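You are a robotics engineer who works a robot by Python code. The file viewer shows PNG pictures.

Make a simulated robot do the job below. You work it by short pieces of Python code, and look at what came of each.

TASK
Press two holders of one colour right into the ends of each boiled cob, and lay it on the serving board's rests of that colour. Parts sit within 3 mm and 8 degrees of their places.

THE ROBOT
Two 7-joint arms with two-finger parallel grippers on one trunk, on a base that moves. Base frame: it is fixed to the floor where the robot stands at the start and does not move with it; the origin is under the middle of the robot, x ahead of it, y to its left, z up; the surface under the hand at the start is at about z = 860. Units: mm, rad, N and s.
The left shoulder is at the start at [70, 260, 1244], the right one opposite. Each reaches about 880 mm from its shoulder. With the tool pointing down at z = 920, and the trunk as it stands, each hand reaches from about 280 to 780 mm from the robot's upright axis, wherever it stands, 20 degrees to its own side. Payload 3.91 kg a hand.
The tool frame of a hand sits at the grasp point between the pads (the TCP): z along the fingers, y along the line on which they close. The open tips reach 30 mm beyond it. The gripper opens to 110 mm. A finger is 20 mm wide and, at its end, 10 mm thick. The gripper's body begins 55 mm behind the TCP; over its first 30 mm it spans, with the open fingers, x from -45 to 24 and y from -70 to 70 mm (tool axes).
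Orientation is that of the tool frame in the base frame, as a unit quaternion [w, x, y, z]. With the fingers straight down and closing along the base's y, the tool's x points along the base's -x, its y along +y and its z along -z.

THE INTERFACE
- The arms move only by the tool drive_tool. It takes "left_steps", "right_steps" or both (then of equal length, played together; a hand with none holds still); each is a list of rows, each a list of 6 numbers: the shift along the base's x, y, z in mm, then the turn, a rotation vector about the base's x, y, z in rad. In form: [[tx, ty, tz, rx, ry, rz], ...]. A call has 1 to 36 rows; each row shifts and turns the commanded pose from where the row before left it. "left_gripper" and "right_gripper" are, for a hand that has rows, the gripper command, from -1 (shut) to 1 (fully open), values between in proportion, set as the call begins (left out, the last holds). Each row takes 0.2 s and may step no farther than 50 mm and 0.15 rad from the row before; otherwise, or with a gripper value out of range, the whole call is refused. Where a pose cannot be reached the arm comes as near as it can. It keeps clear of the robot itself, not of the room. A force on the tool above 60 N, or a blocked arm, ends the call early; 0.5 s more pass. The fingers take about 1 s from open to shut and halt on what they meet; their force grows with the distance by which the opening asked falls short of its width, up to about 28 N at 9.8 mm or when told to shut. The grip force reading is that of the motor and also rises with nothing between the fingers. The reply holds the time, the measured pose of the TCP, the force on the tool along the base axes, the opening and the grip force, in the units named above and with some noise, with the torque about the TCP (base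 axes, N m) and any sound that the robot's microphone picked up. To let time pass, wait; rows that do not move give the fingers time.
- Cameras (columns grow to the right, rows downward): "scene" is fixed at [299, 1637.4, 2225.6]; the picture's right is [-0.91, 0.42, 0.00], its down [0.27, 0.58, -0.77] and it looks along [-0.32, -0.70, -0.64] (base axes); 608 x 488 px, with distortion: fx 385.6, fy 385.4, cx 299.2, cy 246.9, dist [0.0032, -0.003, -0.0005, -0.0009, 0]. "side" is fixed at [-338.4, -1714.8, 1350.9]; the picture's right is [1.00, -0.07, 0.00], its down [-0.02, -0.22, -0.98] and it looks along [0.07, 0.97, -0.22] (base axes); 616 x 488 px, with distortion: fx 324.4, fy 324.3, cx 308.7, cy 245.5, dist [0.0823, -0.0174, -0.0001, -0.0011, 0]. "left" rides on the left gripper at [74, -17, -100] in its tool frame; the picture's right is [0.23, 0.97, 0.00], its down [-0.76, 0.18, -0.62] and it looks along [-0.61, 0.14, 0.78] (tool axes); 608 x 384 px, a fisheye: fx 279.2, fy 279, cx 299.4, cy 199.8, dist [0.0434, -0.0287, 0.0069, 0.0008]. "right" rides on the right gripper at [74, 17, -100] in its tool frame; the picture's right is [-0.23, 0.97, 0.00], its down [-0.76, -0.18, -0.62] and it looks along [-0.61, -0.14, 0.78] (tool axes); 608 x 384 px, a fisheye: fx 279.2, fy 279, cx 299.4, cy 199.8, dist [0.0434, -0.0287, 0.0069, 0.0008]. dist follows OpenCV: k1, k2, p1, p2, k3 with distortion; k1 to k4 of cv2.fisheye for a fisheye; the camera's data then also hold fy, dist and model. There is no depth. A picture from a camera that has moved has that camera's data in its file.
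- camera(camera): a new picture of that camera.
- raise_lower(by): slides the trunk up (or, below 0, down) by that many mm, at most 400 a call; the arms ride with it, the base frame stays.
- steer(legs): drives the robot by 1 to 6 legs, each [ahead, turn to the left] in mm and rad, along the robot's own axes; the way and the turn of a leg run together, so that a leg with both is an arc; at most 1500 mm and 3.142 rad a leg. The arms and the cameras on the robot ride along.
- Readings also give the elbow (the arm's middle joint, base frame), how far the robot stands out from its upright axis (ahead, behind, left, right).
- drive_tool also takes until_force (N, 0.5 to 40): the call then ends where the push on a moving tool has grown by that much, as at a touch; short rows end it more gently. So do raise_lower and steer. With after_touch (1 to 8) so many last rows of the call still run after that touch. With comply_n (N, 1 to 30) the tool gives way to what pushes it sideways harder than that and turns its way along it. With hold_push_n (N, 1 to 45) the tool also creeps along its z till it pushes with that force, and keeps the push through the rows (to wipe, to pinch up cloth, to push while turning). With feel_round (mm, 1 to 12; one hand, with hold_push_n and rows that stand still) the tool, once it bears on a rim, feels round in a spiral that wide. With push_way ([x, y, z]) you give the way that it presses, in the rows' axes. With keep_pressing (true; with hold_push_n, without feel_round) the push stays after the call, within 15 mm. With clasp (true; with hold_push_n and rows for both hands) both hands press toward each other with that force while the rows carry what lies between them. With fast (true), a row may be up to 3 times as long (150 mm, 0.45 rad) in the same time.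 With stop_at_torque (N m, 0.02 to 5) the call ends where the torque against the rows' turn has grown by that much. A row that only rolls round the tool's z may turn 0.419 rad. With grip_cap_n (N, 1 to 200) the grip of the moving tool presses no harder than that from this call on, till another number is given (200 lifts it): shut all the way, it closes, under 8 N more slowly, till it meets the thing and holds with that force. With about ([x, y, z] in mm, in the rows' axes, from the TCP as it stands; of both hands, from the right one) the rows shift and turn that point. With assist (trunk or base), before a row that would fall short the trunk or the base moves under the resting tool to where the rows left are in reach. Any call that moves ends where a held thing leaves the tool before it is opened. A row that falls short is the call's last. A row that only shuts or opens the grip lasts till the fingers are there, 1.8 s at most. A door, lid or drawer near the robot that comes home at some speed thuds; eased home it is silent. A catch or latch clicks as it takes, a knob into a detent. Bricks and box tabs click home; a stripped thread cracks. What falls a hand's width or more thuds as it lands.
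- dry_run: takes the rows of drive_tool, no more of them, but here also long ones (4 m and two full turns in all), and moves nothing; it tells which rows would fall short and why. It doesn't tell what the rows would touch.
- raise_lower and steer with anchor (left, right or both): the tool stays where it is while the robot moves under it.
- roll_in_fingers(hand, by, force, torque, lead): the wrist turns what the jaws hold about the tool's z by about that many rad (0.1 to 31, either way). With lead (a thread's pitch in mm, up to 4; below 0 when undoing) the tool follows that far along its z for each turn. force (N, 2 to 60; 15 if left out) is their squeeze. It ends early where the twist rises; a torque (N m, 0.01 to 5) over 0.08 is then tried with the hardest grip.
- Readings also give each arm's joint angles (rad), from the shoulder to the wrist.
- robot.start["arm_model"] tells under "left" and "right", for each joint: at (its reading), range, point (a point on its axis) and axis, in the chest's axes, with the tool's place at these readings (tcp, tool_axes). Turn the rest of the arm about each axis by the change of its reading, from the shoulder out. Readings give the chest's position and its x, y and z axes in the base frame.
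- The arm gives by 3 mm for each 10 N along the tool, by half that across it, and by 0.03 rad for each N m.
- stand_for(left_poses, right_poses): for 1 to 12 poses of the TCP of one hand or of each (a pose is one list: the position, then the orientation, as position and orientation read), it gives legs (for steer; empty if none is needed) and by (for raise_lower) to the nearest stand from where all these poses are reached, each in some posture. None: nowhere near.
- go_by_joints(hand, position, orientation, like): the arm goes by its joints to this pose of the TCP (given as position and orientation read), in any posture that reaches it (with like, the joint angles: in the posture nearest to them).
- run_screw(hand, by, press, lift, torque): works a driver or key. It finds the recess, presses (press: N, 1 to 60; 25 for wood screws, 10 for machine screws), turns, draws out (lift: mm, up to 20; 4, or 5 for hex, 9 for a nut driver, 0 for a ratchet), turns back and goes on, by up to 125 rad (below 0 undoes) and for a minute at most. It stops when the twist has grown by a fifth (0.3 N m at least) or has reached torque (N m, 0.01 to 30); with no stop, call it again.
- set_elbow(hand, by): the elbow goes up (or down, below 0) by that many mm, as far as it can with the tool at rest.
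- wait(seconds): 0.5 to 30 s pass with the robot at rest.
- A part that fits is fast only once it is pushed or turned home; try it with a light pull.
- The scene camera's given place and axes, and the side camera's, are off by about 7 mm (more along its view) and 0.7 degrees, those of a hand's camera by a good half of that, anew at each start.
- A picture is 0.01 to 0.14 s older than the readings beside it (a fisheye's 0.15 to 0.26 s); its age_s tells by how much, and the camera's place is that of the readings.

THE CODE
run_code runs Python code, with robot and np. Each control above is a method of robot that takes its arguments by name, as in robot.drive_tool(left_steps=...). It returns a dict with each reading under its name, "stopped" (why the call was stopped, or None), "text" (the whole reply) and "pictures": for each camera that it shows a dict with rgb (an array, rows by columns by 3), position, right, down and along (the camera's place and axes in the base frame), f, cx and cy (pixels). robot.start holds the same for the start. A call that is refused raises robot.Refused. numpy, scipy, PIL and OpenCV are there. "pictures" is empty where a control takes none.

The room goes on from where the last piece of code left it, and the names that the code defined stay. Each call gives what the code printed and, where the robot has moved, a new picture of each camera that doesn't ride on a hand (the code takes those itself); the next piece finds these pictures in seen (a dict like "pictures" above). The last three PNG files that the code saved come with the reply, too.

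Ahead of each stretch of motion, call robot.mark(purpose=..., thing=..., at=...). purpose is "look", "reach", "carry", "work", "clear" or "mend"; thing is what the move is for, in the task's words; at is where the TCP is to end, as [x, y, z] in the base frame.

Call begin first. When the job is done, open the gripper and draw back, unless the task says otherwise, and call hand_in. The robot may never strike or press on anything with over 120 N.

Request:
begin()

```text
The code runs in /workdir/runs/start0.
t: 0.0
left_position: [368.1, 519.2, 1190.6]
left_orientation: [0.0, 0.0, 1.0, 0.0]
left_ft_force: [0.4, -0.7, -0.4]
left_torque: [-0.01, -0.03, 0.02]
left_grip_width: 110.0
left_grasp_force: 0.1
left_joint angles: [-0.079, 2.311, 0.049, 1.991, -1.169, 0.639, 2.176]
left_elbow: [122.5, 540.5, 1497.0]
right_position: [353.3, -157.3, 1127.9]
right_orientation: [0.0, 0.001, 1.0, 0.001]
right_ft_force: [-0.4, -0.2, 0.3]
right_torque: [0.0, 0.02, 0.01]
right_grip_width: 110.1
right_grasp_force: 0.0
right_joint angles: [2.0, 0.454, -1.445, 2.442, -1.459, 0.483, -2.672]
right_elbow: [392.4, -398.6, 1396.7]
trunk travel left (down, up): [-754.0, 186.0]
robot x, y, heading: [-1.0, 0.9, -0.001]
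stands out: [471.0, 284.0, 619.0, 468.0]
chest position: [0.8, 0.7, 1244.6]
chest axes: [[1.0, 0.0, -0.0001], [0.0, 1.0, -0.0001], [0.0001, 0.0001, 1.0]]
at 0 s; pictures: scene, side
```

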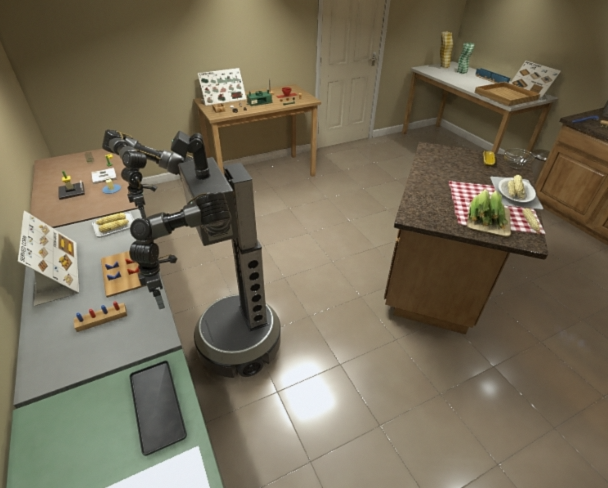

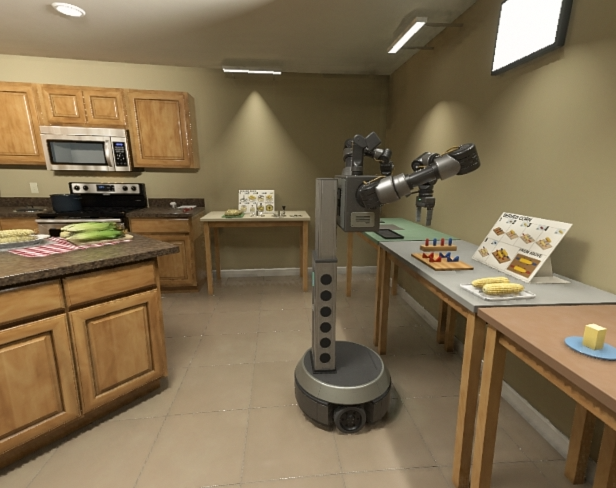

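```python
from PIL import Image
import cv2
print(robot.start.keys())
P={}
for c in ['scene','side','left','right']:
    r=robot.camera(camera=c)
    P[c]=r['pictures'][c]
    print(c,{k:v for k,v in P[c].items() if k!='rgb'})
def save(img,name,s=1,box=None):
    im=Image.fromarray(img)
    if box: im=im.crop(box)
    im=im.resize((int(im.width*s),int(im.height*s)),Image.LANCZOS)
    im.save(name)
save(P['left']['rgb'],'l.png',2)
save(P['right']['rgb'],'r.png',2)
save(P['scene']['rgb'],'s.png',6,(10,190,190,350))
print(robot.start['arm_model'])
```

```text
dict_keys(['stopped', 'text', 't', 'left_position', 'left_orientation', 'left_ft_force', 'left_torque', 'left_grip_width', 'left_grasp_force', 'left_joint angles', 'left_elbow', 'right_position', 'right_orientation', 'right_ft_force', 'right_torque', 'right_grip_width', 'right_grasp_force', 'right_joint angles', 'right_elbow', 'trunk travel left (down, up)', 'robot x, y, heading', 'stands out', 'chest position', 'chest axes', 'pictures', 'arm_model'])
scene {'position': array([ 299. , 1637.4, 2225.6]), 'right': array([-0.9091,  0.4167,  0.    ]), 'down': array([ 0.2674,  0.5835, -0.7668]), 'along': array([-0.3195, -0.6971, -0.6419]), 'f': 385.6, 'cx': 299.2, 'cy': 246.9, 'fy': 385.4, 'dist': array([ 0.0032, -0.003 , -0.0005, -0.0009,  0.    ]), 'model': 'radial', 'age_s': 0.023}
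side {'position': array([ -338.4, -1714.8,  1350.9]), 'right': array([ 0.9973, -0.0735,  0.    ]), 'down': array([-0.0161, -0.2188, -0.9756]), 'along': array([ 0.0717,  0.973 , -0.2194]), 'f': 324.4, 'cx': 308.7, 'cy': 245.5, 'fy': 324.3, 'dist': array([ 0.0823, -0.0174, -0.0001, -0.0011,  0.    ]), 'model': 'radial', 'age_s': 0.026}
left {'position': array([ 294.1,  502.7, 1292.1]), 'right': array([-2.276e-01,  9.738e-01,  1.000e-04]), 'down': array([0.7614, 0.1779, 0.6234]), 'along': array([ 0.607 ,  0.142 , -0.7819]), 'f': 279.2, 'cx': 299.4, 'cy': 199.8, 'fy': 279.0, 'dist': array([ 0.0434, -0.0287,  0.0069,  0.0008]), 'model': 'fisheye', 'age_s': 0.209}
right {'position': array([ 279.5, -140.9, 1228.7]), 'right': array([0.2269, 0.974 , 0.0026]), 'down': array([ 0.7612, -0.179 ,  0.6233]), 'along': array([ 0.6075, -0.1394, -0.782 ]), 'f': 279.2, 'cx': 299.4, 'cy': 199.8, 'fy': 279.0, 'dist': array([ 0.0434, -0.0287,  0.0069,  0.0008]), 'model': 'fisheye', 'age_s': 0.191}
{'left': {'at': [-0.07871, 2.31169, 0.04869, 1.99142, -1.16902, 0.63897, 2.1759], 'range': [[-1.15192, 2.96706], [-0.40143, 2.56563], [-2.56563, 2.56563], [0.03491, 2.51327], [-1.46608, 1.46608], [-2.00713, 2.00713], [-3.00197, 3.00197]], 'point': [[69.8, 187.6, 0.1], [69.8, 260.0, 0.1], [75.9, 343.7, 76.5], [120.8, 538.1, 253.4], [341.5, 481.7, 199.2], [367.8, 519.8, 137.0], [367.9, 519.8, 82.0]], 'axis': [[0.0, -1.0, -0.0001], [0.9969, 0.0, -0.0785], [-0.053, -0.7378, -0.6729], [-0.0093, 0.6742, -0.7385], [-0.4561, -0.66, -0.5969], [-0.8226, 0.5686, -0.0001], [-0.0005, -0.0004, 1.0]], 'slides': [False, False, False, False, False, False, False], 'tcp': [367.9, 519.9, -53.0], 'tool_axes': [[-1.0, -0.0004, -0.0005], [-0.0004, 1.0, 0.0004], [0.0005, 0.0004, -1.0]]}, 'right': {'at': [1.99997, 0.45326, -1.44566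, 2.44189, -1.45997, 0.48328, -2.6714], 'range': [[-1.15192, 2.96706], [-0.40143, 2.56563], [-2.56563, 2.56563], [0.03491, 2.51327], [-1.46608, 1.46608], [-2.00713, 2.00713], [-3.00197, 3.00197]], 'point': [[69.8, -188.0, 0.1], [69.8, -260.3, 0.0], [162.6, -310.0, 42.5], [389.8, -398.4, 150.7], [320.4, -174.9, 142.8], [352.6, -158.4, 74.2], [352.7, -158.3, 19.2]], 'axis': [[0.0, -1.0, -0.0001], [0.4162, 0.0001, -0.9093], [0.8175, -0.4379, 0.3741], [-0.4626, -0.1123, 0.8794], [0.789, 0.4003, 0.4661], [-0.4531, 0.8915, 0.0013], [0.0009, 0.0019, -1.0]], 'slides': [False, False, False, False, False, False, False], 'tcp': [352.8, -158.1, -115.8], 'tool_axes': [[-1.0, -0.0001, -0.0009], [-0.0001, 1.0, 0.0019], [0.0009, 0.0019, -1.0]]}}
at 0 s; pictures: l.png, r.png, s.png
```

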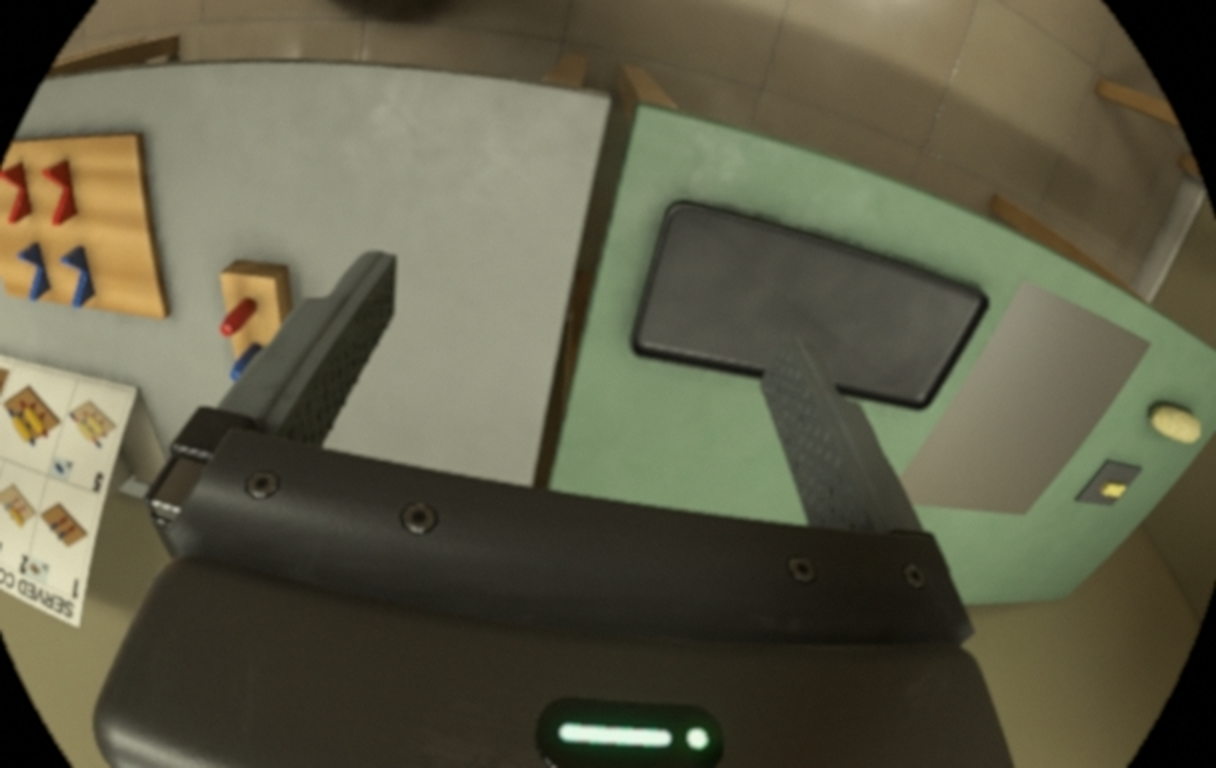

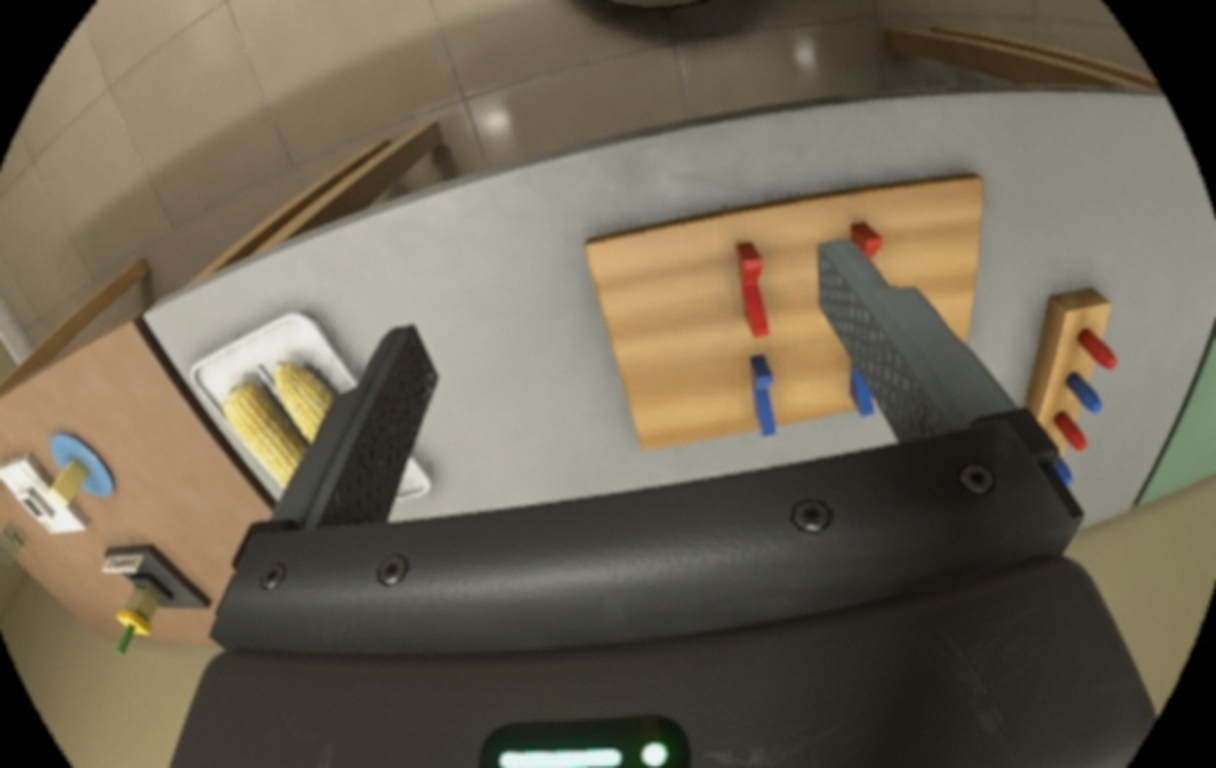

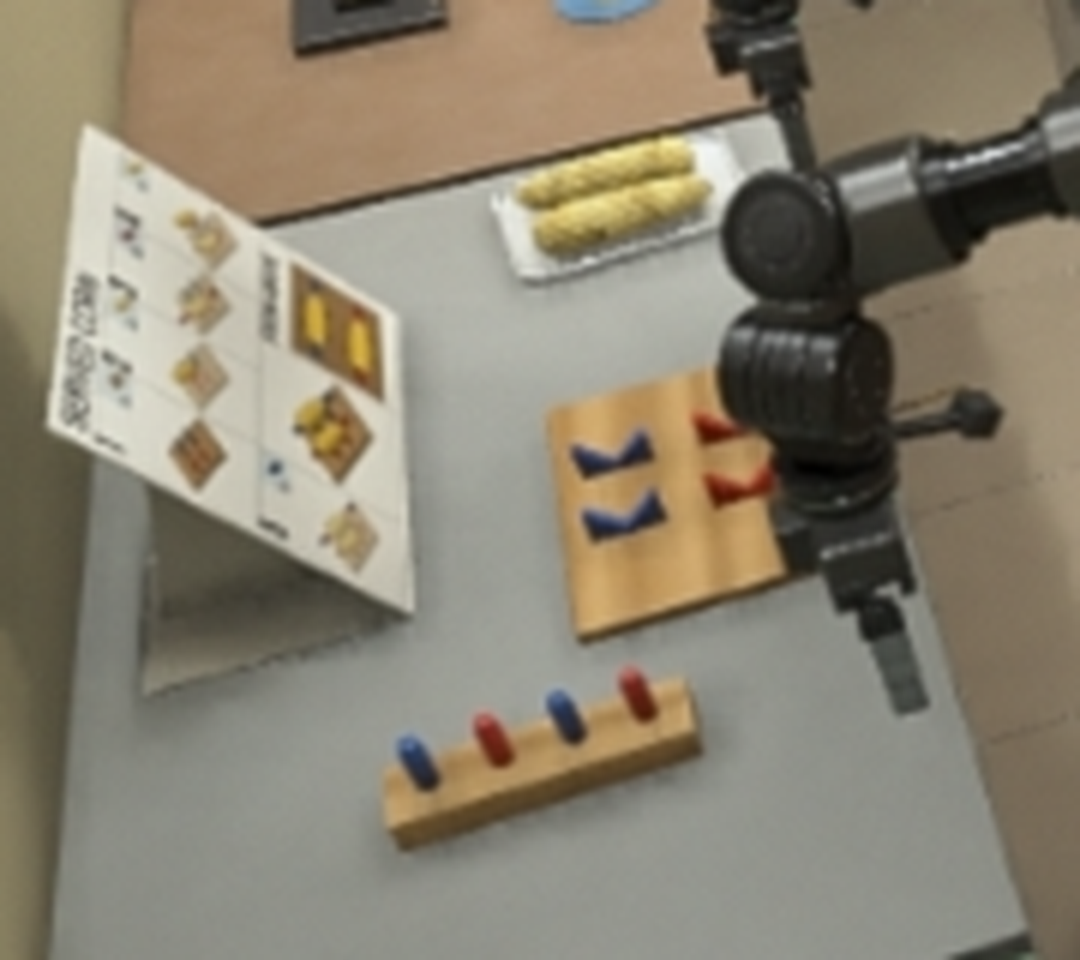

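```python
def avg(c,n=6):
    ims=[]
    for i in range(n):
        p=robot.camera(camera=c)['pictures'][c]; ims.append(p['rgb'].astype(float))
    p=dict(p); p['rgb']=np.clip(np.mean(ims,0),0,255).astype(np.uint8); return p
for c in P: P[c]=avg(c,8)
P0=dict(P)
def ray(p,uv):
    uv=np.array(uv,float).reshape(-1,1,2)
    K=np.array([[p['f'],0,p['cx']],[0,p['fy'],p['cy']],[0,0,1.]])
    if p['model']=='fisheye': n=cv2.fisheye.undistortPoints(uv,K,np.array(p['dist'],float))
    else: n=cv2.undistortPoints(uv,K,np.array(p['dist'],float))
    n=n.reshape(-1,2)
    d=n[:,:1]*p['right']+n[:,1:]*p['down']+p['along']
    return d/np.linalg.norm(d,axis=1,keepdims=True)
def proj(p,X):
    X=np.array(X,float).reshape(-1,3)-p['position']
    c=np.stack([X@p['right'],X@p['down'],X@p['along']],1)
    if p['model']=='fisheye':
        r=np.hypot(c[:,0],c[:,1]); th=np.arctan2(r,c[:,2]); k=p['dist']
        td=th*(1+k[0]*th**2+k[1]*th**4+k[2]*th**6+k[3]*th**8)
        s=td/np.maximum(r,1e-9)
        return np.stack([p['f']*c[:,0]*s+p['cx'],p['fy']*c[:,1]*s+p['cy']],1)
    K=np.array([[p['f'],0,p['cx']],[0,p['fy'],p['cy']],[0,0,1.]])
    return cv2.projectPoints(c,np.zeros(3),np.zeros(3),K,np.array(p['dist'],float))[0].reshape(-1,2)
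def onz(p,uv,z):
    d=ray(p,uv); t=(z-p['position'][2])/d[:,2]
    return p['position']+d*t[:,None]
def tri(obs):
    A=np.zeros((3,3));b=np.zeros(3)
    for p,uv in obs:
        d=ray(p,uv)[0];M=np.eye(3)-np.outer(d,d);A+=M;b+=M@p['position']
    X=np.linalg.solve(A,b)
    return X,[np.round(proj(p,X)[0]-np.array(uv),1) for p,uv in obs]
def ortho(p,z,x0,x1,y0,y1,s=2):
    # top view: up = +x, left = +y
    xs=np.arange(x1,x0,-1/s); ys=np.arange(y1,y0,-1/s)
    Y,X=np.meshgrid(ys,xs)
    uv=proj(p,np.stack([X.ravel(),Y.ravel(),np.full(X.size,z)],1)).astype(np.float32)
    im=cv2.remap(p['rgb'],uv[:,0].reshape(X.shape),uv[:,1].reshape(X.shape),cv2.INTER_CUBIC)
    return im
def grid(im,x0,x1,y0,y1,s,st=50):
    im=im.copy()
    for x in range(int(np.ceil(x0/st)*st),int(x1),st):
        v=int((x1-x)*s); cv2.line(im,(0,v),(im.shape[1],v),(0,255,255),1); cv2.putText(im,str(x),(2,v-2),0,0.45,(255,255,255),1)
    for y in range(int(np.ceil(y0/st)*st),int(y1),st):
        u=int((y1-y)*s); cv2.line(im,(u,0),(u,im.shape[0]),(0,255,255),1); cv2.putText(im,str(y),(u+2,12),0,0.45,(255,255,255),1)
    return im
np.set_printoptions(precision=2,suppress=True)
save(P['side']['rgb'],'s.png',6,(400,195,590,315))
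b=(250,850,-600,400)
save(grid(ortho(P['right'],875,*b,1.2),*b,1.2),'r.png')
save(grid(ortho(P['scene'],875,*b,1.2),*b,1.2),'l.png')
```

```text
at 0 s; pictures: s.png, r.png, l.png
```

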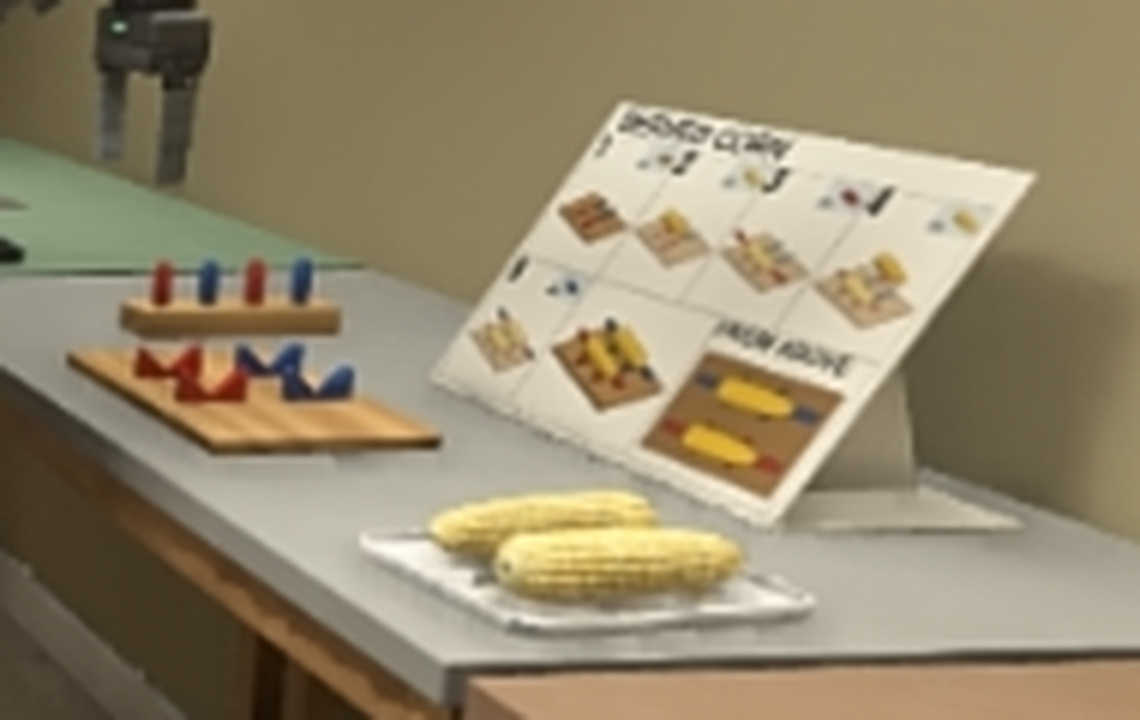

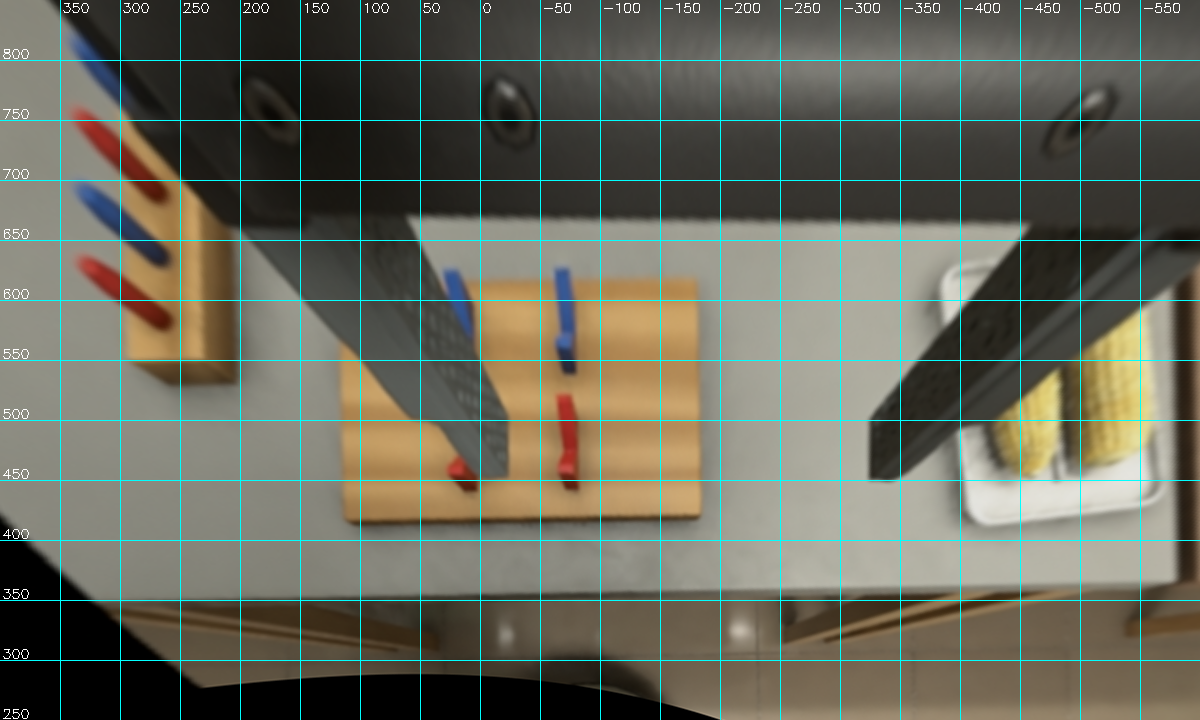

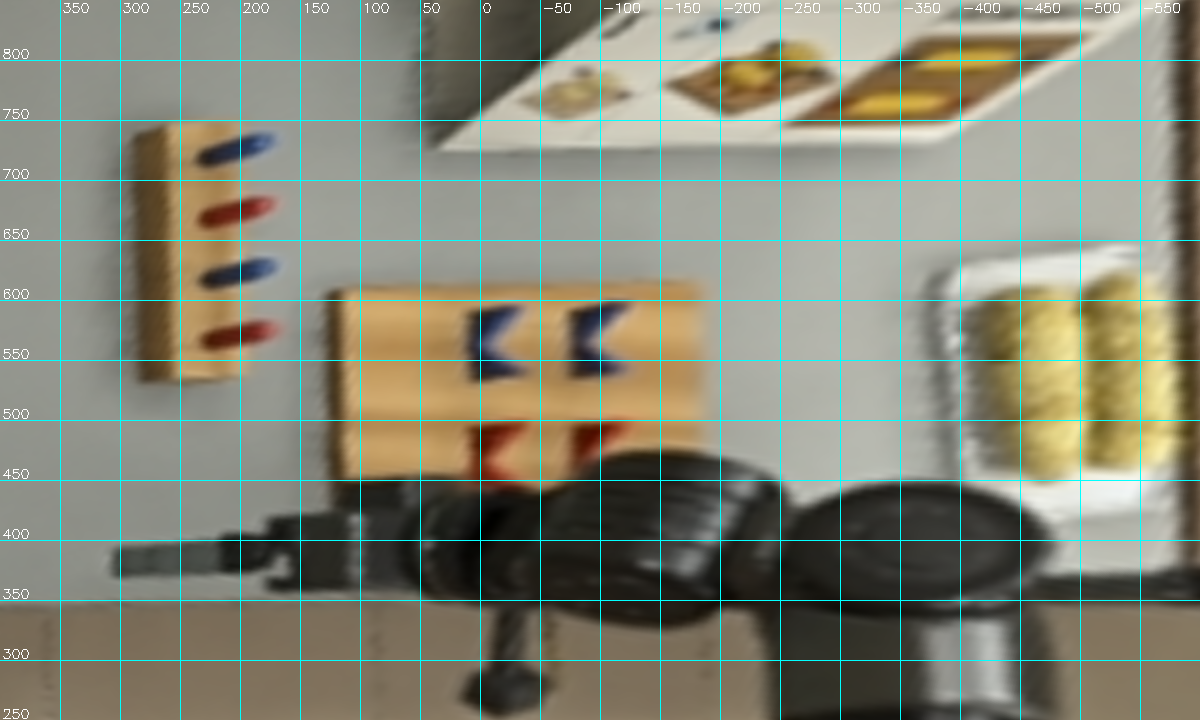

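```python
def sd(u,v): return (400+(u+.5)/6-.5,195+(v+.5)/6-.5)
def sc(u,v): return (10+(u+.5)/6-.5,190+(v+.5)/6-.5)
def h2(u,v): return ((u+.5)/2-.5,(v+.5)/2-.5)
S,D,L,R=P0['scene'],P0['side'],P0['left'],P0['right']
cs=[]
for a,b_ in [((48,428),(620,100)),((85,125),(1037,173)),((400,320),(770,528)),((412,613),(428,383))]:
    X,e=tri([(S,sc(*a)),(D,sd(*b_))]);print(X,e);cs.append(X)
outs=[]
for p,pts in [(S,[sc(48,428),sc(85,125),sc(400,320),sc(412,613)]),(D,[sd(620,100),sd(1037,173),sd(770,528),sd(428,383)])]:
    H=cv2.getPerspectiveTransform(np.float32(pts),np.float32([[0,0],[700,0],[700,500],[0,500]]))
    outs.append(cv2.warpPerspective(p['rgb'],H,(700,500),flags=cv2.INTER_CUBIC))
save(np.hstack(outs),'s.png')
print('holder tops')
for a,b_,c in [((631,675),(163,266),(1110,360)),((560,698),(209,265),(1095,404)),((487,722),(255,263),(1081,443)),((410,744),(302,261),(1066,478))]:
    print(tri([(S,sc(*a)),(D,sd(*b_)),(R,h2(*c))]))
print(tri([(L,h2(228,328)),(R,h2(1110,360))]))
save(P0['left']['rgb'],'l.png',6,(0,50,180,330))
save(P0['right']['rgb'],'r.png',8,(80,140,230,270))
```

```text
[ 872.43   41.87 1132.6 ] [array([0.3, 0.2]), array([ 0.2, -0.2])]
[ 881.93 -382.2  1128.17] [array([0.1, 0.1]), array([ 0.1, -0.1])]
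[ 731.9  -383.5   866.86] [array([0.1, 0. ]), array([ 0.1, -0.1])]
[723.33  32.84 868.69] [array([1.2, 0.4]), array([ 0.9, -0.5])]
holder tops
(array([558.77, 244.42, 937.76]), [array([ 0.5, -0.3]), array([1.2, 0.2]), array([ 2.3, -2.1])])
(array([608.18, 245.76, 937.66]), [array([ 0.4, -0.4]), array([1.2, 0.2]), array([ 2.4, -2.2])])
(array([657.74, 248.13, 938.14]), [array([ 0.3, -0.5]), array([1.2, 0.3]), array([ 2.4, -2. ])])
(array([707.78, 248.58, 939.03]), [array([ 0.5, -0.5]), array([1.2, 0.3]), array([ 2.5, -1.4])])
(array([565.38, 243.13, 935.69]), [array([ 0.1, -0.4]), array([0.1, 0.4])])
at 0 s; pictures: s.png, l.png, r.png
```

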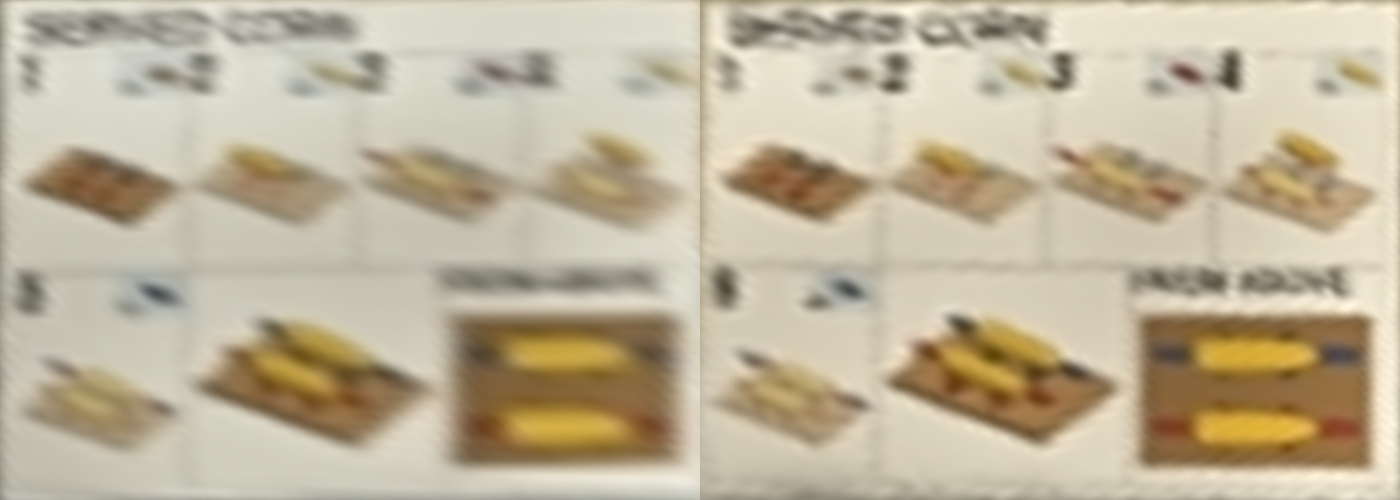

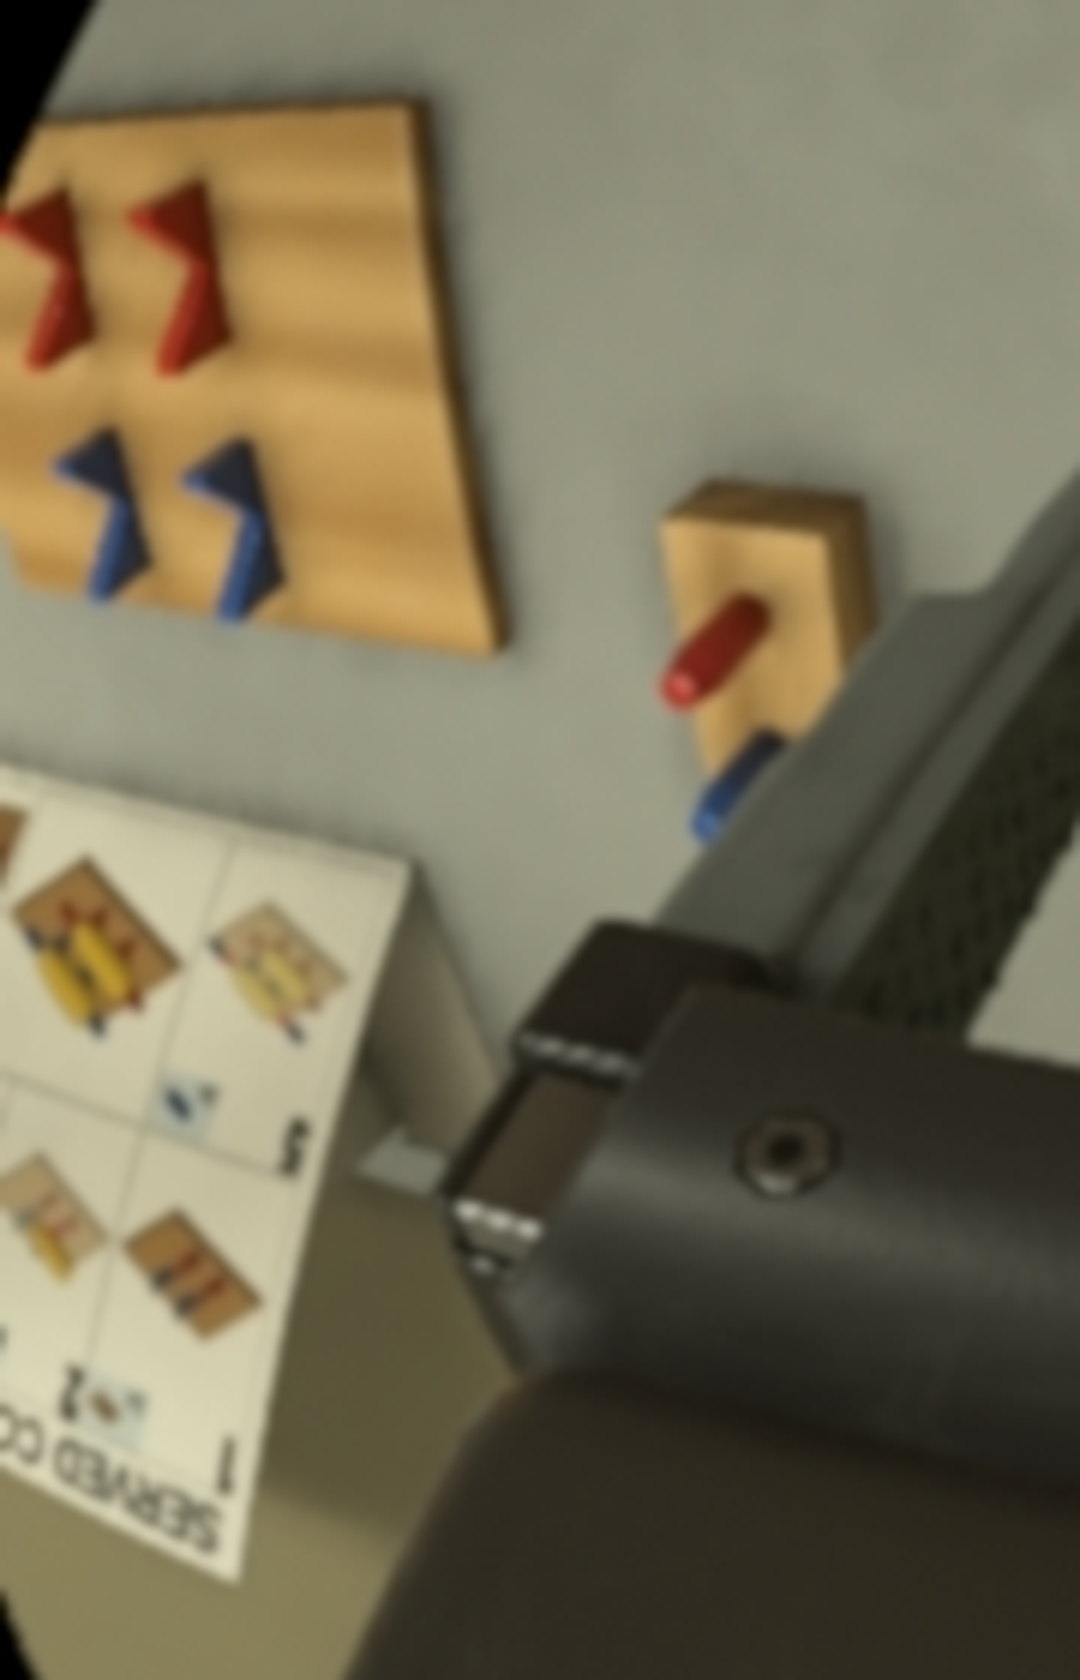

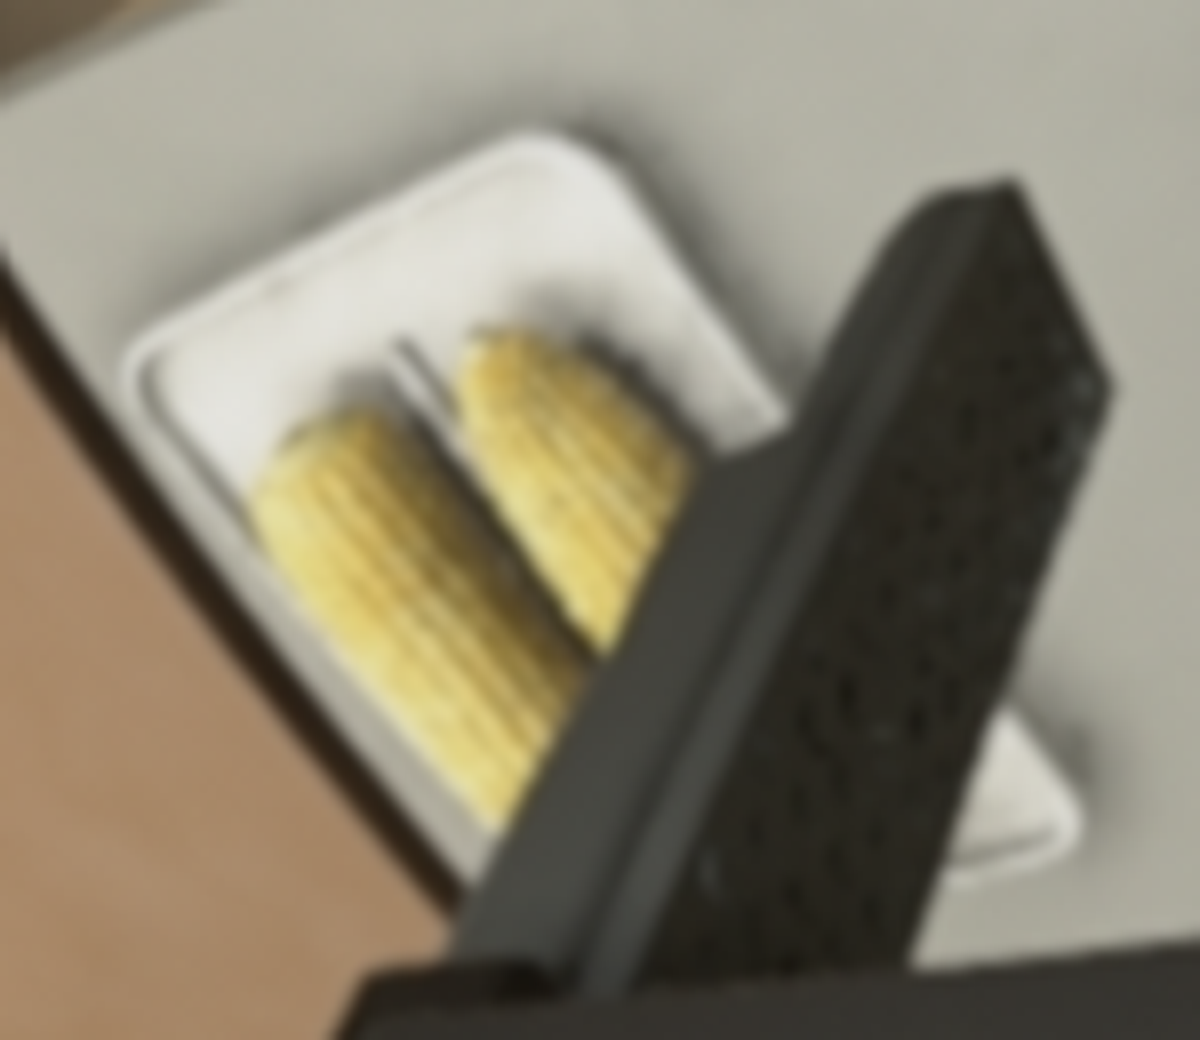

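```python
from scipy.spatial.transform import Rotation as Ro
from scipy.optimize import least_squares
AM=robot.start['arm_model']
def fk(h,q,chest=np.array([0.8,0.7,1244.6])):
    m=AM[h];Rm=np.eye(3);t=np.zeros(3);pts=[]
    for i in range(7):
        p=np.array(m['point'][i]);a=np.array(m['axis'][i])
        pts.append(Rm@p+t+chest)
        Ri=Ro.from_rotvec(a/np.linalg.norm(a)*(q[i]-m['at'][i])).as_matrix()
        t=t+Rm@(p-Ri@p);Rm=Rm@Ri
    return Rm@np.array(m['tcp'])+t+chest,Rm@np.array(m['tool_axes']).T,np.array(pts)
def q2R(q): return Ro.from_quat([q[1],q[2],q[3],q[0]]).as_matrix()
def R2q(Rm):
    q=Ro.from_matrix(Rm).as_quat();return [q[3],q[0],q[1],q[2]]
def rv(v): return Ro.from_rotvec(v).as_matrix()
def lg(Rm): return Ro.from_matrix(Rm).as_rotvec()
R0=np.diag([-1.,1,-1])
def Rz(d): return rv([0,0,np.radians(d)])
def Rx(d): return rv([np.radians(d),0,0])
def Ry(d): return rv([0,np.radians(d),0])
def ikall(h,p,Rm,n=25):
    rg=np.array(AM[h]['range']);out=[]
    rs=np.random.RandomState(0)
    for k in range(n):
        q0=rg[:,0]+(rg[:,1]-rg[:,0])*(0.1+0.8*rs.rand(7))
        def f(q):
            a,b,_=fk(h,q);return np.r_[a-p,200*lg(b@Rm.T),1.0*((q-rg.mean(1))/(rg[:,1]-rg[:,0])*2)**3]
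        s=least_squares(f,q0,bounds=(rg[:,0],rg[:,1]),max_nfev=80)
        if np.linalg.norm(s.fun[:6])<1 and not any(np.abs(s.x-o).max()<0.3 for o in out): out.append(s.x)
    return out
def show(h,p,Rm,name):
    print(name,p)
    for q in ikall(h,np.array(p,float),Rm,8): print('   ',q,'elbow',fk(h,q)[2][3])
for th in [0,-180]: show('right',[535,-440,890],Rz(th)@R0,f'R pick {th}')
for th in [-90,90]: show('right',[500,-60,1030],Rz(th)@R0,f'R asm {th}')
for th in [0,180]: 
    show('left',[562,245,925],Rz(th)@R0,f'L pick {th}')
    show('left',[712,248,925],Rz(th)@R0,f'L pick {th}')
    show('left',[500,60,1030],Rx(-90)@Rz(th)@R0,f'L asm {th}')
print('cob1 tip',tri([(S,sc(711,187)),(D,sd(431,527)),(R,(80+485/8,140+335/8))]))
print('cob1 blunt',tri([(S,sc(536,236)),(D,sd(655,520))]))
print('cob2 blunt',tri([(S,sc(692,154)),(D,sd(502,566))]))
print('cob2 tip',tri([(S,sc(519,194)),(D,sd(745,554))]))
```

```text
R pick 0 [535, -440, 890]
R pick -180 [535, -440, 890]
    [ 1.64  0.87 -2.04  1.49 -1.16  0.08 -0.94] elbow [ 337.37 -529.76 1248.  ]
    [ 1.7  -0.08  2.15  1.52  1.01  0.15  0.13] elbow [ 449.02 -253.6  1274.92]
R asm -90 [500, -60, 1030]
    [ 2.    0.1  -2.05  1.76 -1.07  0.34 -1.5 ] elbow [ 421.89 -269.24 1388.42]
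R asm 90 [500, -60, 1030]
    [ 1.99  0.1  -2.05  1.75 -1.08  0.34  1.64] elbow [ 422.44 -269.91 1387.02]
L pick 0 [562, 245, 925]
L pick 0 [712, 248, 925]
    [ 1.18  0.06  0.1   0.44 -0.99 -1.66  0.89] elbow [ 431.02  286.99 1128.47]
L asm 0 [500, 60, 1030]
    [ 0.69  0.61 -0.78  1.77 -0.71  0.47  2.42] elbow [ 292.47  461.24 1010.91]
L pick 180 [562, 245, 925]
    [ 1.74  0.47 -2.1   1.58 -1.12  0.14 -0.46] elbow [ 418.32  406.82 1287.56]
    [ 1.92 -0.4   2.5   1.63  0.77  0.27  0.38] elbow [ 413.55  130.01 1341.69]
L pick 180 [712, 248, 925]
    [ 1.58 -0.01 -2.57  0.43 -1.    0.87 -0.87] elbow [ 449.    241.78 1221.28]
    [ 1.18 -0.1  -0.12  0.44  0.99 -1.66  2.29] elbow [ 429.68  220.08 1128.44]
    [ 1.21  0.07  0.06  0.38 -1.02 -1.61 -2.21] elbow [ 434.05  290.21 1139.16]
L asm 180 [500, 60, 1030]
    [ 0.78  0.68 -0.98  1.78 -0.52  0.5  -0.65] elbow [ 301.51  479.62 1037.69]
cob1 tip (array([ 445.52, -441.66,  893.07]), [array([0.1, 0.1]), array([ 0.2, -0.1]), array([-0.2, -0.1])])
cob1 blunt (array([ 606.97, -433.83,  891.35]), [array([-0.3, -0.1]), array([-0.4,  0.2])])
cob2 blunt (array([ 455.39, -510.71,  890.27]), [array([0.4, 0.2]), array([ 0.6, -0.3])])
cob2 tip (array([ 616.7 , -508.08,  893.57]), [array([-0.1, -0.1]), array([-0.1,  0.1])])
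at 0 s; pictures: none, as the robot has not moved
```

```python
def state():
    return robot.camera(camera='side')
st=state();print(st.keys())
def longrows(p0,Ra,poses):
    rows=[]
    for p,Rb in poses:
        rows.append(list(np.r_[np.array(p)-p0,lg(Rb@Ra.T)]));p0=np.array(p,float);Ra=Rb
    return rows
s0=robot.start
pL=np.array(s0['left_position']);pR=np.array(s0['right_position'])
def dr(h,poses):
    r=robot.dry_run(**{h+'_steps':longrows(pL if h=='left' else pR,R0,poses)});print(r['text']);return r
for th in [0,-45,-90]:
    A=Rz(th)@R0;B=Rx(-90)@A
    print('== left',th)
    dr('left',[([562,245,1000],A),([562,245,925],A),([562,245,1020],A),([500,200,1040],B),([500,80,1040],B),([500,200,1040],B),([712,248,1020],A),([712,248,925],A),([712,248,1020],A),([500,200,1040],B)])
print('== right 0')
r=dr('right',[([528,-438,1000],R0),([528,-438,895],R0),([528,-438,1000],R0),([500,-60,1040],Rz(-90)@R0),([500,-60,1040],Rz(-180)@R0),([500,-60,1040],Rz(-270)@R0),([470,-30,920],Rz(-270)@R0)])
print(r.keys())
print('== right 180')
dr('right',[([440,-300,1080],Rz(-90)@R0),([528,-438,1000],Rz(-180)@R0),([528,-438,895],Rz(-180)@R0),([528,-438,1000],Rz(-180)@R0),([500,-60,1040],Rz(-270)@R0),([500,-60,1040],Rz(-180)@R0),([500,-60,1040],Rz(-90)@R0),([470,-30,920],Rz(-90)@R0),([470,-30,1020],Rz(-90)@R0),([535,-509,1000],Rz(-180)@R0),([535,-509,895],Rz(-180)@R0)]);
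```

```text
dict_keys(['stopped', 'text', 'taken', 'pictures'])
== left 0
left hand would fall short: row 1, 2, 3, 4, 5, 6, 7, 8, 9, 10 (row 1: joint 1, 2 at its end (1 is at the shoulder); short by 48.0 mm and 0.0 rad; another posture of the arm reaches the last pose; with assist the robot looks for a place from which the rows are in reach)
== left -45
left hand would fall short: row 1, 2, 3, 4, 5, 6, 7, 8, 9, 10 (row 1: joint 1, 2 at its end (1 is at the shoulder); short by 48.0 mm and 0.087 rad; another posture of the arm reaches the last pose; with assist the robot looks for a place from which the rows are in reach)
== left -90
left hand would fall short: row 1, 2, 3, 4, 5, 6, 7, 8, 9, 10 (row 1: joint 1, 2 at its end (1 is at the shoulder); short by 48.0 mm and 0.192 rad; another posture of the arm reaches the last pose; with assist the robot looks for a place from which the rows are in reach)
== right 0
right hand would fall short: row 1, 2, 3, 4 (row 1: joint 5, 7 at its end (1 is at the shoulder); short by 263.0 mm and 0.0 rad; another posture of the arm reaches the last pose; with assist the robot looks for a place from which the rows are in reach)
dict_keys(['stopped', 'text', 'right hand would fall short', 'pictures'])
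== right 180
every row is in reach
at 0 s; pictures: scene, side
```

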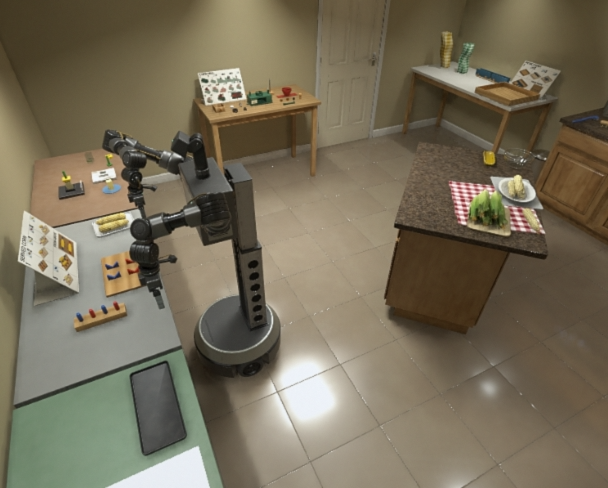

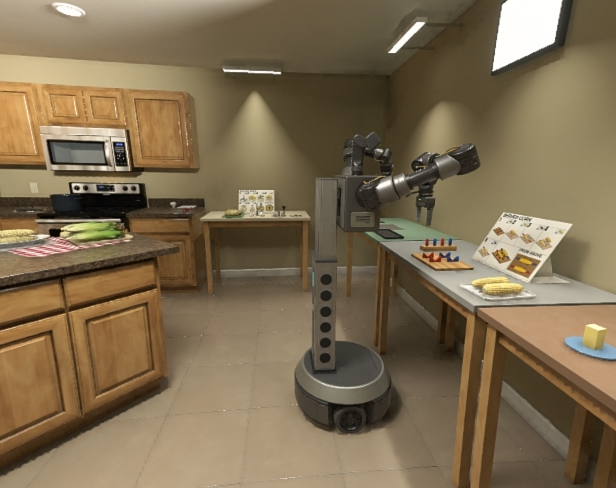

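```python
from scipy.interpolate import PchipInterpolator
from scipy.spatial.transform import Slerp
last=dict(robot.start)
def upd(r):
    for k,v in r.items():
        if k!='pictures': last[k]=v
    return r
def pose(h): return np.array(last[h+'_position'],float),q2R(last[h+'_orientation'])
def gw(w): return float(np.clip(w/55-1,-1,1))
def path(h,wps,n=None,vmax=40,wmax=0.13,start=None):
    p0,Ra=start if start is not None else pose(h)
    ps=[p0]+[np.array(w[0],float) for w in wps];Rs=[Ra]+[w[1] for w in wps]
    d=[max(np.linalg.norm(ps[i+1]-ps[i])/vmax,np.linalg.norm(lg(Rs[i+1]@Rs[i].T))/wmax,1e-3) for i in range(len(wps))]
    T=np.r_[0,np.cumsum(d)]
    pi=PchipInterpolator(T,np.array(ps)) if len(ps)>2 else (lambda t: ps[0]+np.outer(t/T[-1],ps[1]-ps[0]))
    sl=Slerp(T,Ro.from_matrix(np.array(Rs)))
    m=n or int(np.ceil(T[-1]+1))
    while True:
        w=np.ones(m)
        if m>2: w[0]=w[-1]=0.5
        t=np.clip(np.r_[0,np.cumsum(w)]/w.sum()*T[-1],0,T[-1])
        pp=pi(t);RR=sl(t).as_matrix()
        rows=np.array([np.r_[pp[i+1]-pp[i],lg(RR[i+1]@RR[i].T)] for i in range(m)])
        if n or (np.linalg.norm(rows[:,:3],axis=1).max()<49.5 and np.linalg.norm(rows[:,3:],axis=1).max()<0.149): return rows.tolist()
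        m+=1
def rep(h,r):
    p,Rm=pose(h)
    print(h,'t',r.get('t'),'stop',r['stopped'],'p',p,'F',r.get(h+'_ft_force'),'T',r.get(h+'_torque'),'w',r.get(h+'_grip_width'),'gf',r.get(h+'_grasp_force'),'q',r.get(h+'_joint angles'))
    ex={k:v for k,v in r.items() if k not in robot.start}
    if ex: print('   extra',ex)
def move(h,wps,grip=None,n=None,vmax=40,wmax=0.13,start=None,**kw):
    a={h+'_steps':path(h,wps,n,vmax,wmax,start)}
    if grip is not None: a[h+'_gripper']=gw(grip)
    r=upd(robot.drive_tool(**a,**kw));rep(h,r)
    p,Rm=pose(h);print('   err',p-np.array(wps[-1][0]),np.degrees(lg(Rm@wps[-1][1].T)))
    return r
V={}
for c in P0:
    V[c+'0']=dict(P0[c],cam=c,L=pose('left'),R=pose('right'))
def snap(c,name,n=6):
    robot.camera(camera=c)
    ps=[robot.camera(camera=c)['pictures'][c] for i in range(n)]
    p=dict(ps[-1]);p['rgb']=np.clip(np.mean([q['rgb'].astype(float) for q in ps],0)+.5,0,255).astype(np.uint8)
    for k in ['position','right','down','along']: p[k]=np.mean([q[k] for q in ps],0)
    p.update(cam=c,L=pose('left'),R=pose('right'));V[name]=p;return p
robot.mark(purpose='reach',thing='boiled cob',at=[528,-438,907])
r=move('right',[([480,-290,1085],Rz(-90)@R0)],grip=62)
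print(r['text'])
snap('right','r1')
r=move('right',[([528,-438,1000],Rz(-177.5)@R0)])
snap('right','r2')
save(V['r1']['rgb'],'a.png',2);save(V['r2']['rgb'],'b.png',2)
```

```text
right t 3.4 stop None p [ 479.3 -290.8 1084.7] F [-0.4, -0.6, 0.4] T [-0.02, -0.01, -0.01] w 62.2 gf 0.1 q [2.143, 0.689, -2.065, 2.014, -1.286, 0.34, -1.876]
   extra {"right joints allow a turn about the tool's z of": [4.887, -1.047]}
   err [-0.7 -0.8 -0.3] [-0.08 -0.24 -0.  ]
t: 3.4
left_position: [368.0, 519.3, 1190.5]
left_orientation: [0.0, 0.0, 1.0, 0.0]
left_ft_force: [0.1, -0.9, -0.3]
left_torque: [0.02, 0.01, 0.0]
left_grip_width: 110.0
left_grasp_force: 0.1
left_joint angles: [-0.079, 2.313, 0.049, 1.99, -1.169, 0.641, 2.175]
left_elbow: [122.5, 540.5, 1497.0]
right_position: [479.3, -290.8, 1084.7]
right_orientation: [0.002, 0.707, 0.707, 0.001]
right_ft_force: [-0.4, -0.6, 0.4]
right_torque: [-0.02, -0.01, -0.01]
right_grip_width: 62.2
right_grasp_force: 0.1
right_joint angles: [2.143, 0.689, -2.065, 2.014, -1.286, 0.34, -1.876]
right_elbow: [337.7, -481.7, 1397.4]
right joints allow a turn about the tool's z of: [4.887, -1.047]
trunk travel left (down, up): [-754.0, 186.0]
robot x, y, heading: [-1.0, 0.9, -0.001]
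stands out: [535.0, 284.0, 619.0, 557.0]
chest position: [0.2, 0.6, 1242.0]
chest axes: [[1.0, 0.0, 0.0001], [0.0, 1.0, -0.0002], [-0.0001, 0.0002, 1.0]]
right t 6.3 stop None p [ 530.3 -439.3 1000.2] F [0.6, 0.2, 0.0] T [-0.02, 0.03, 0.02] w 62.2 gf 0.0 q [1.937, 0.885, -2.135, 1.614, -1.279, 0.225, -0.915]
   extra {"right joints allow a turn about the tool's z of": [3.84, -2.094]}
   err [ 2.3 -1.3  0.2] [ 0.68  0.13 -0.09]
at 6 s; pictures: scene, side, a.png, b.png
```

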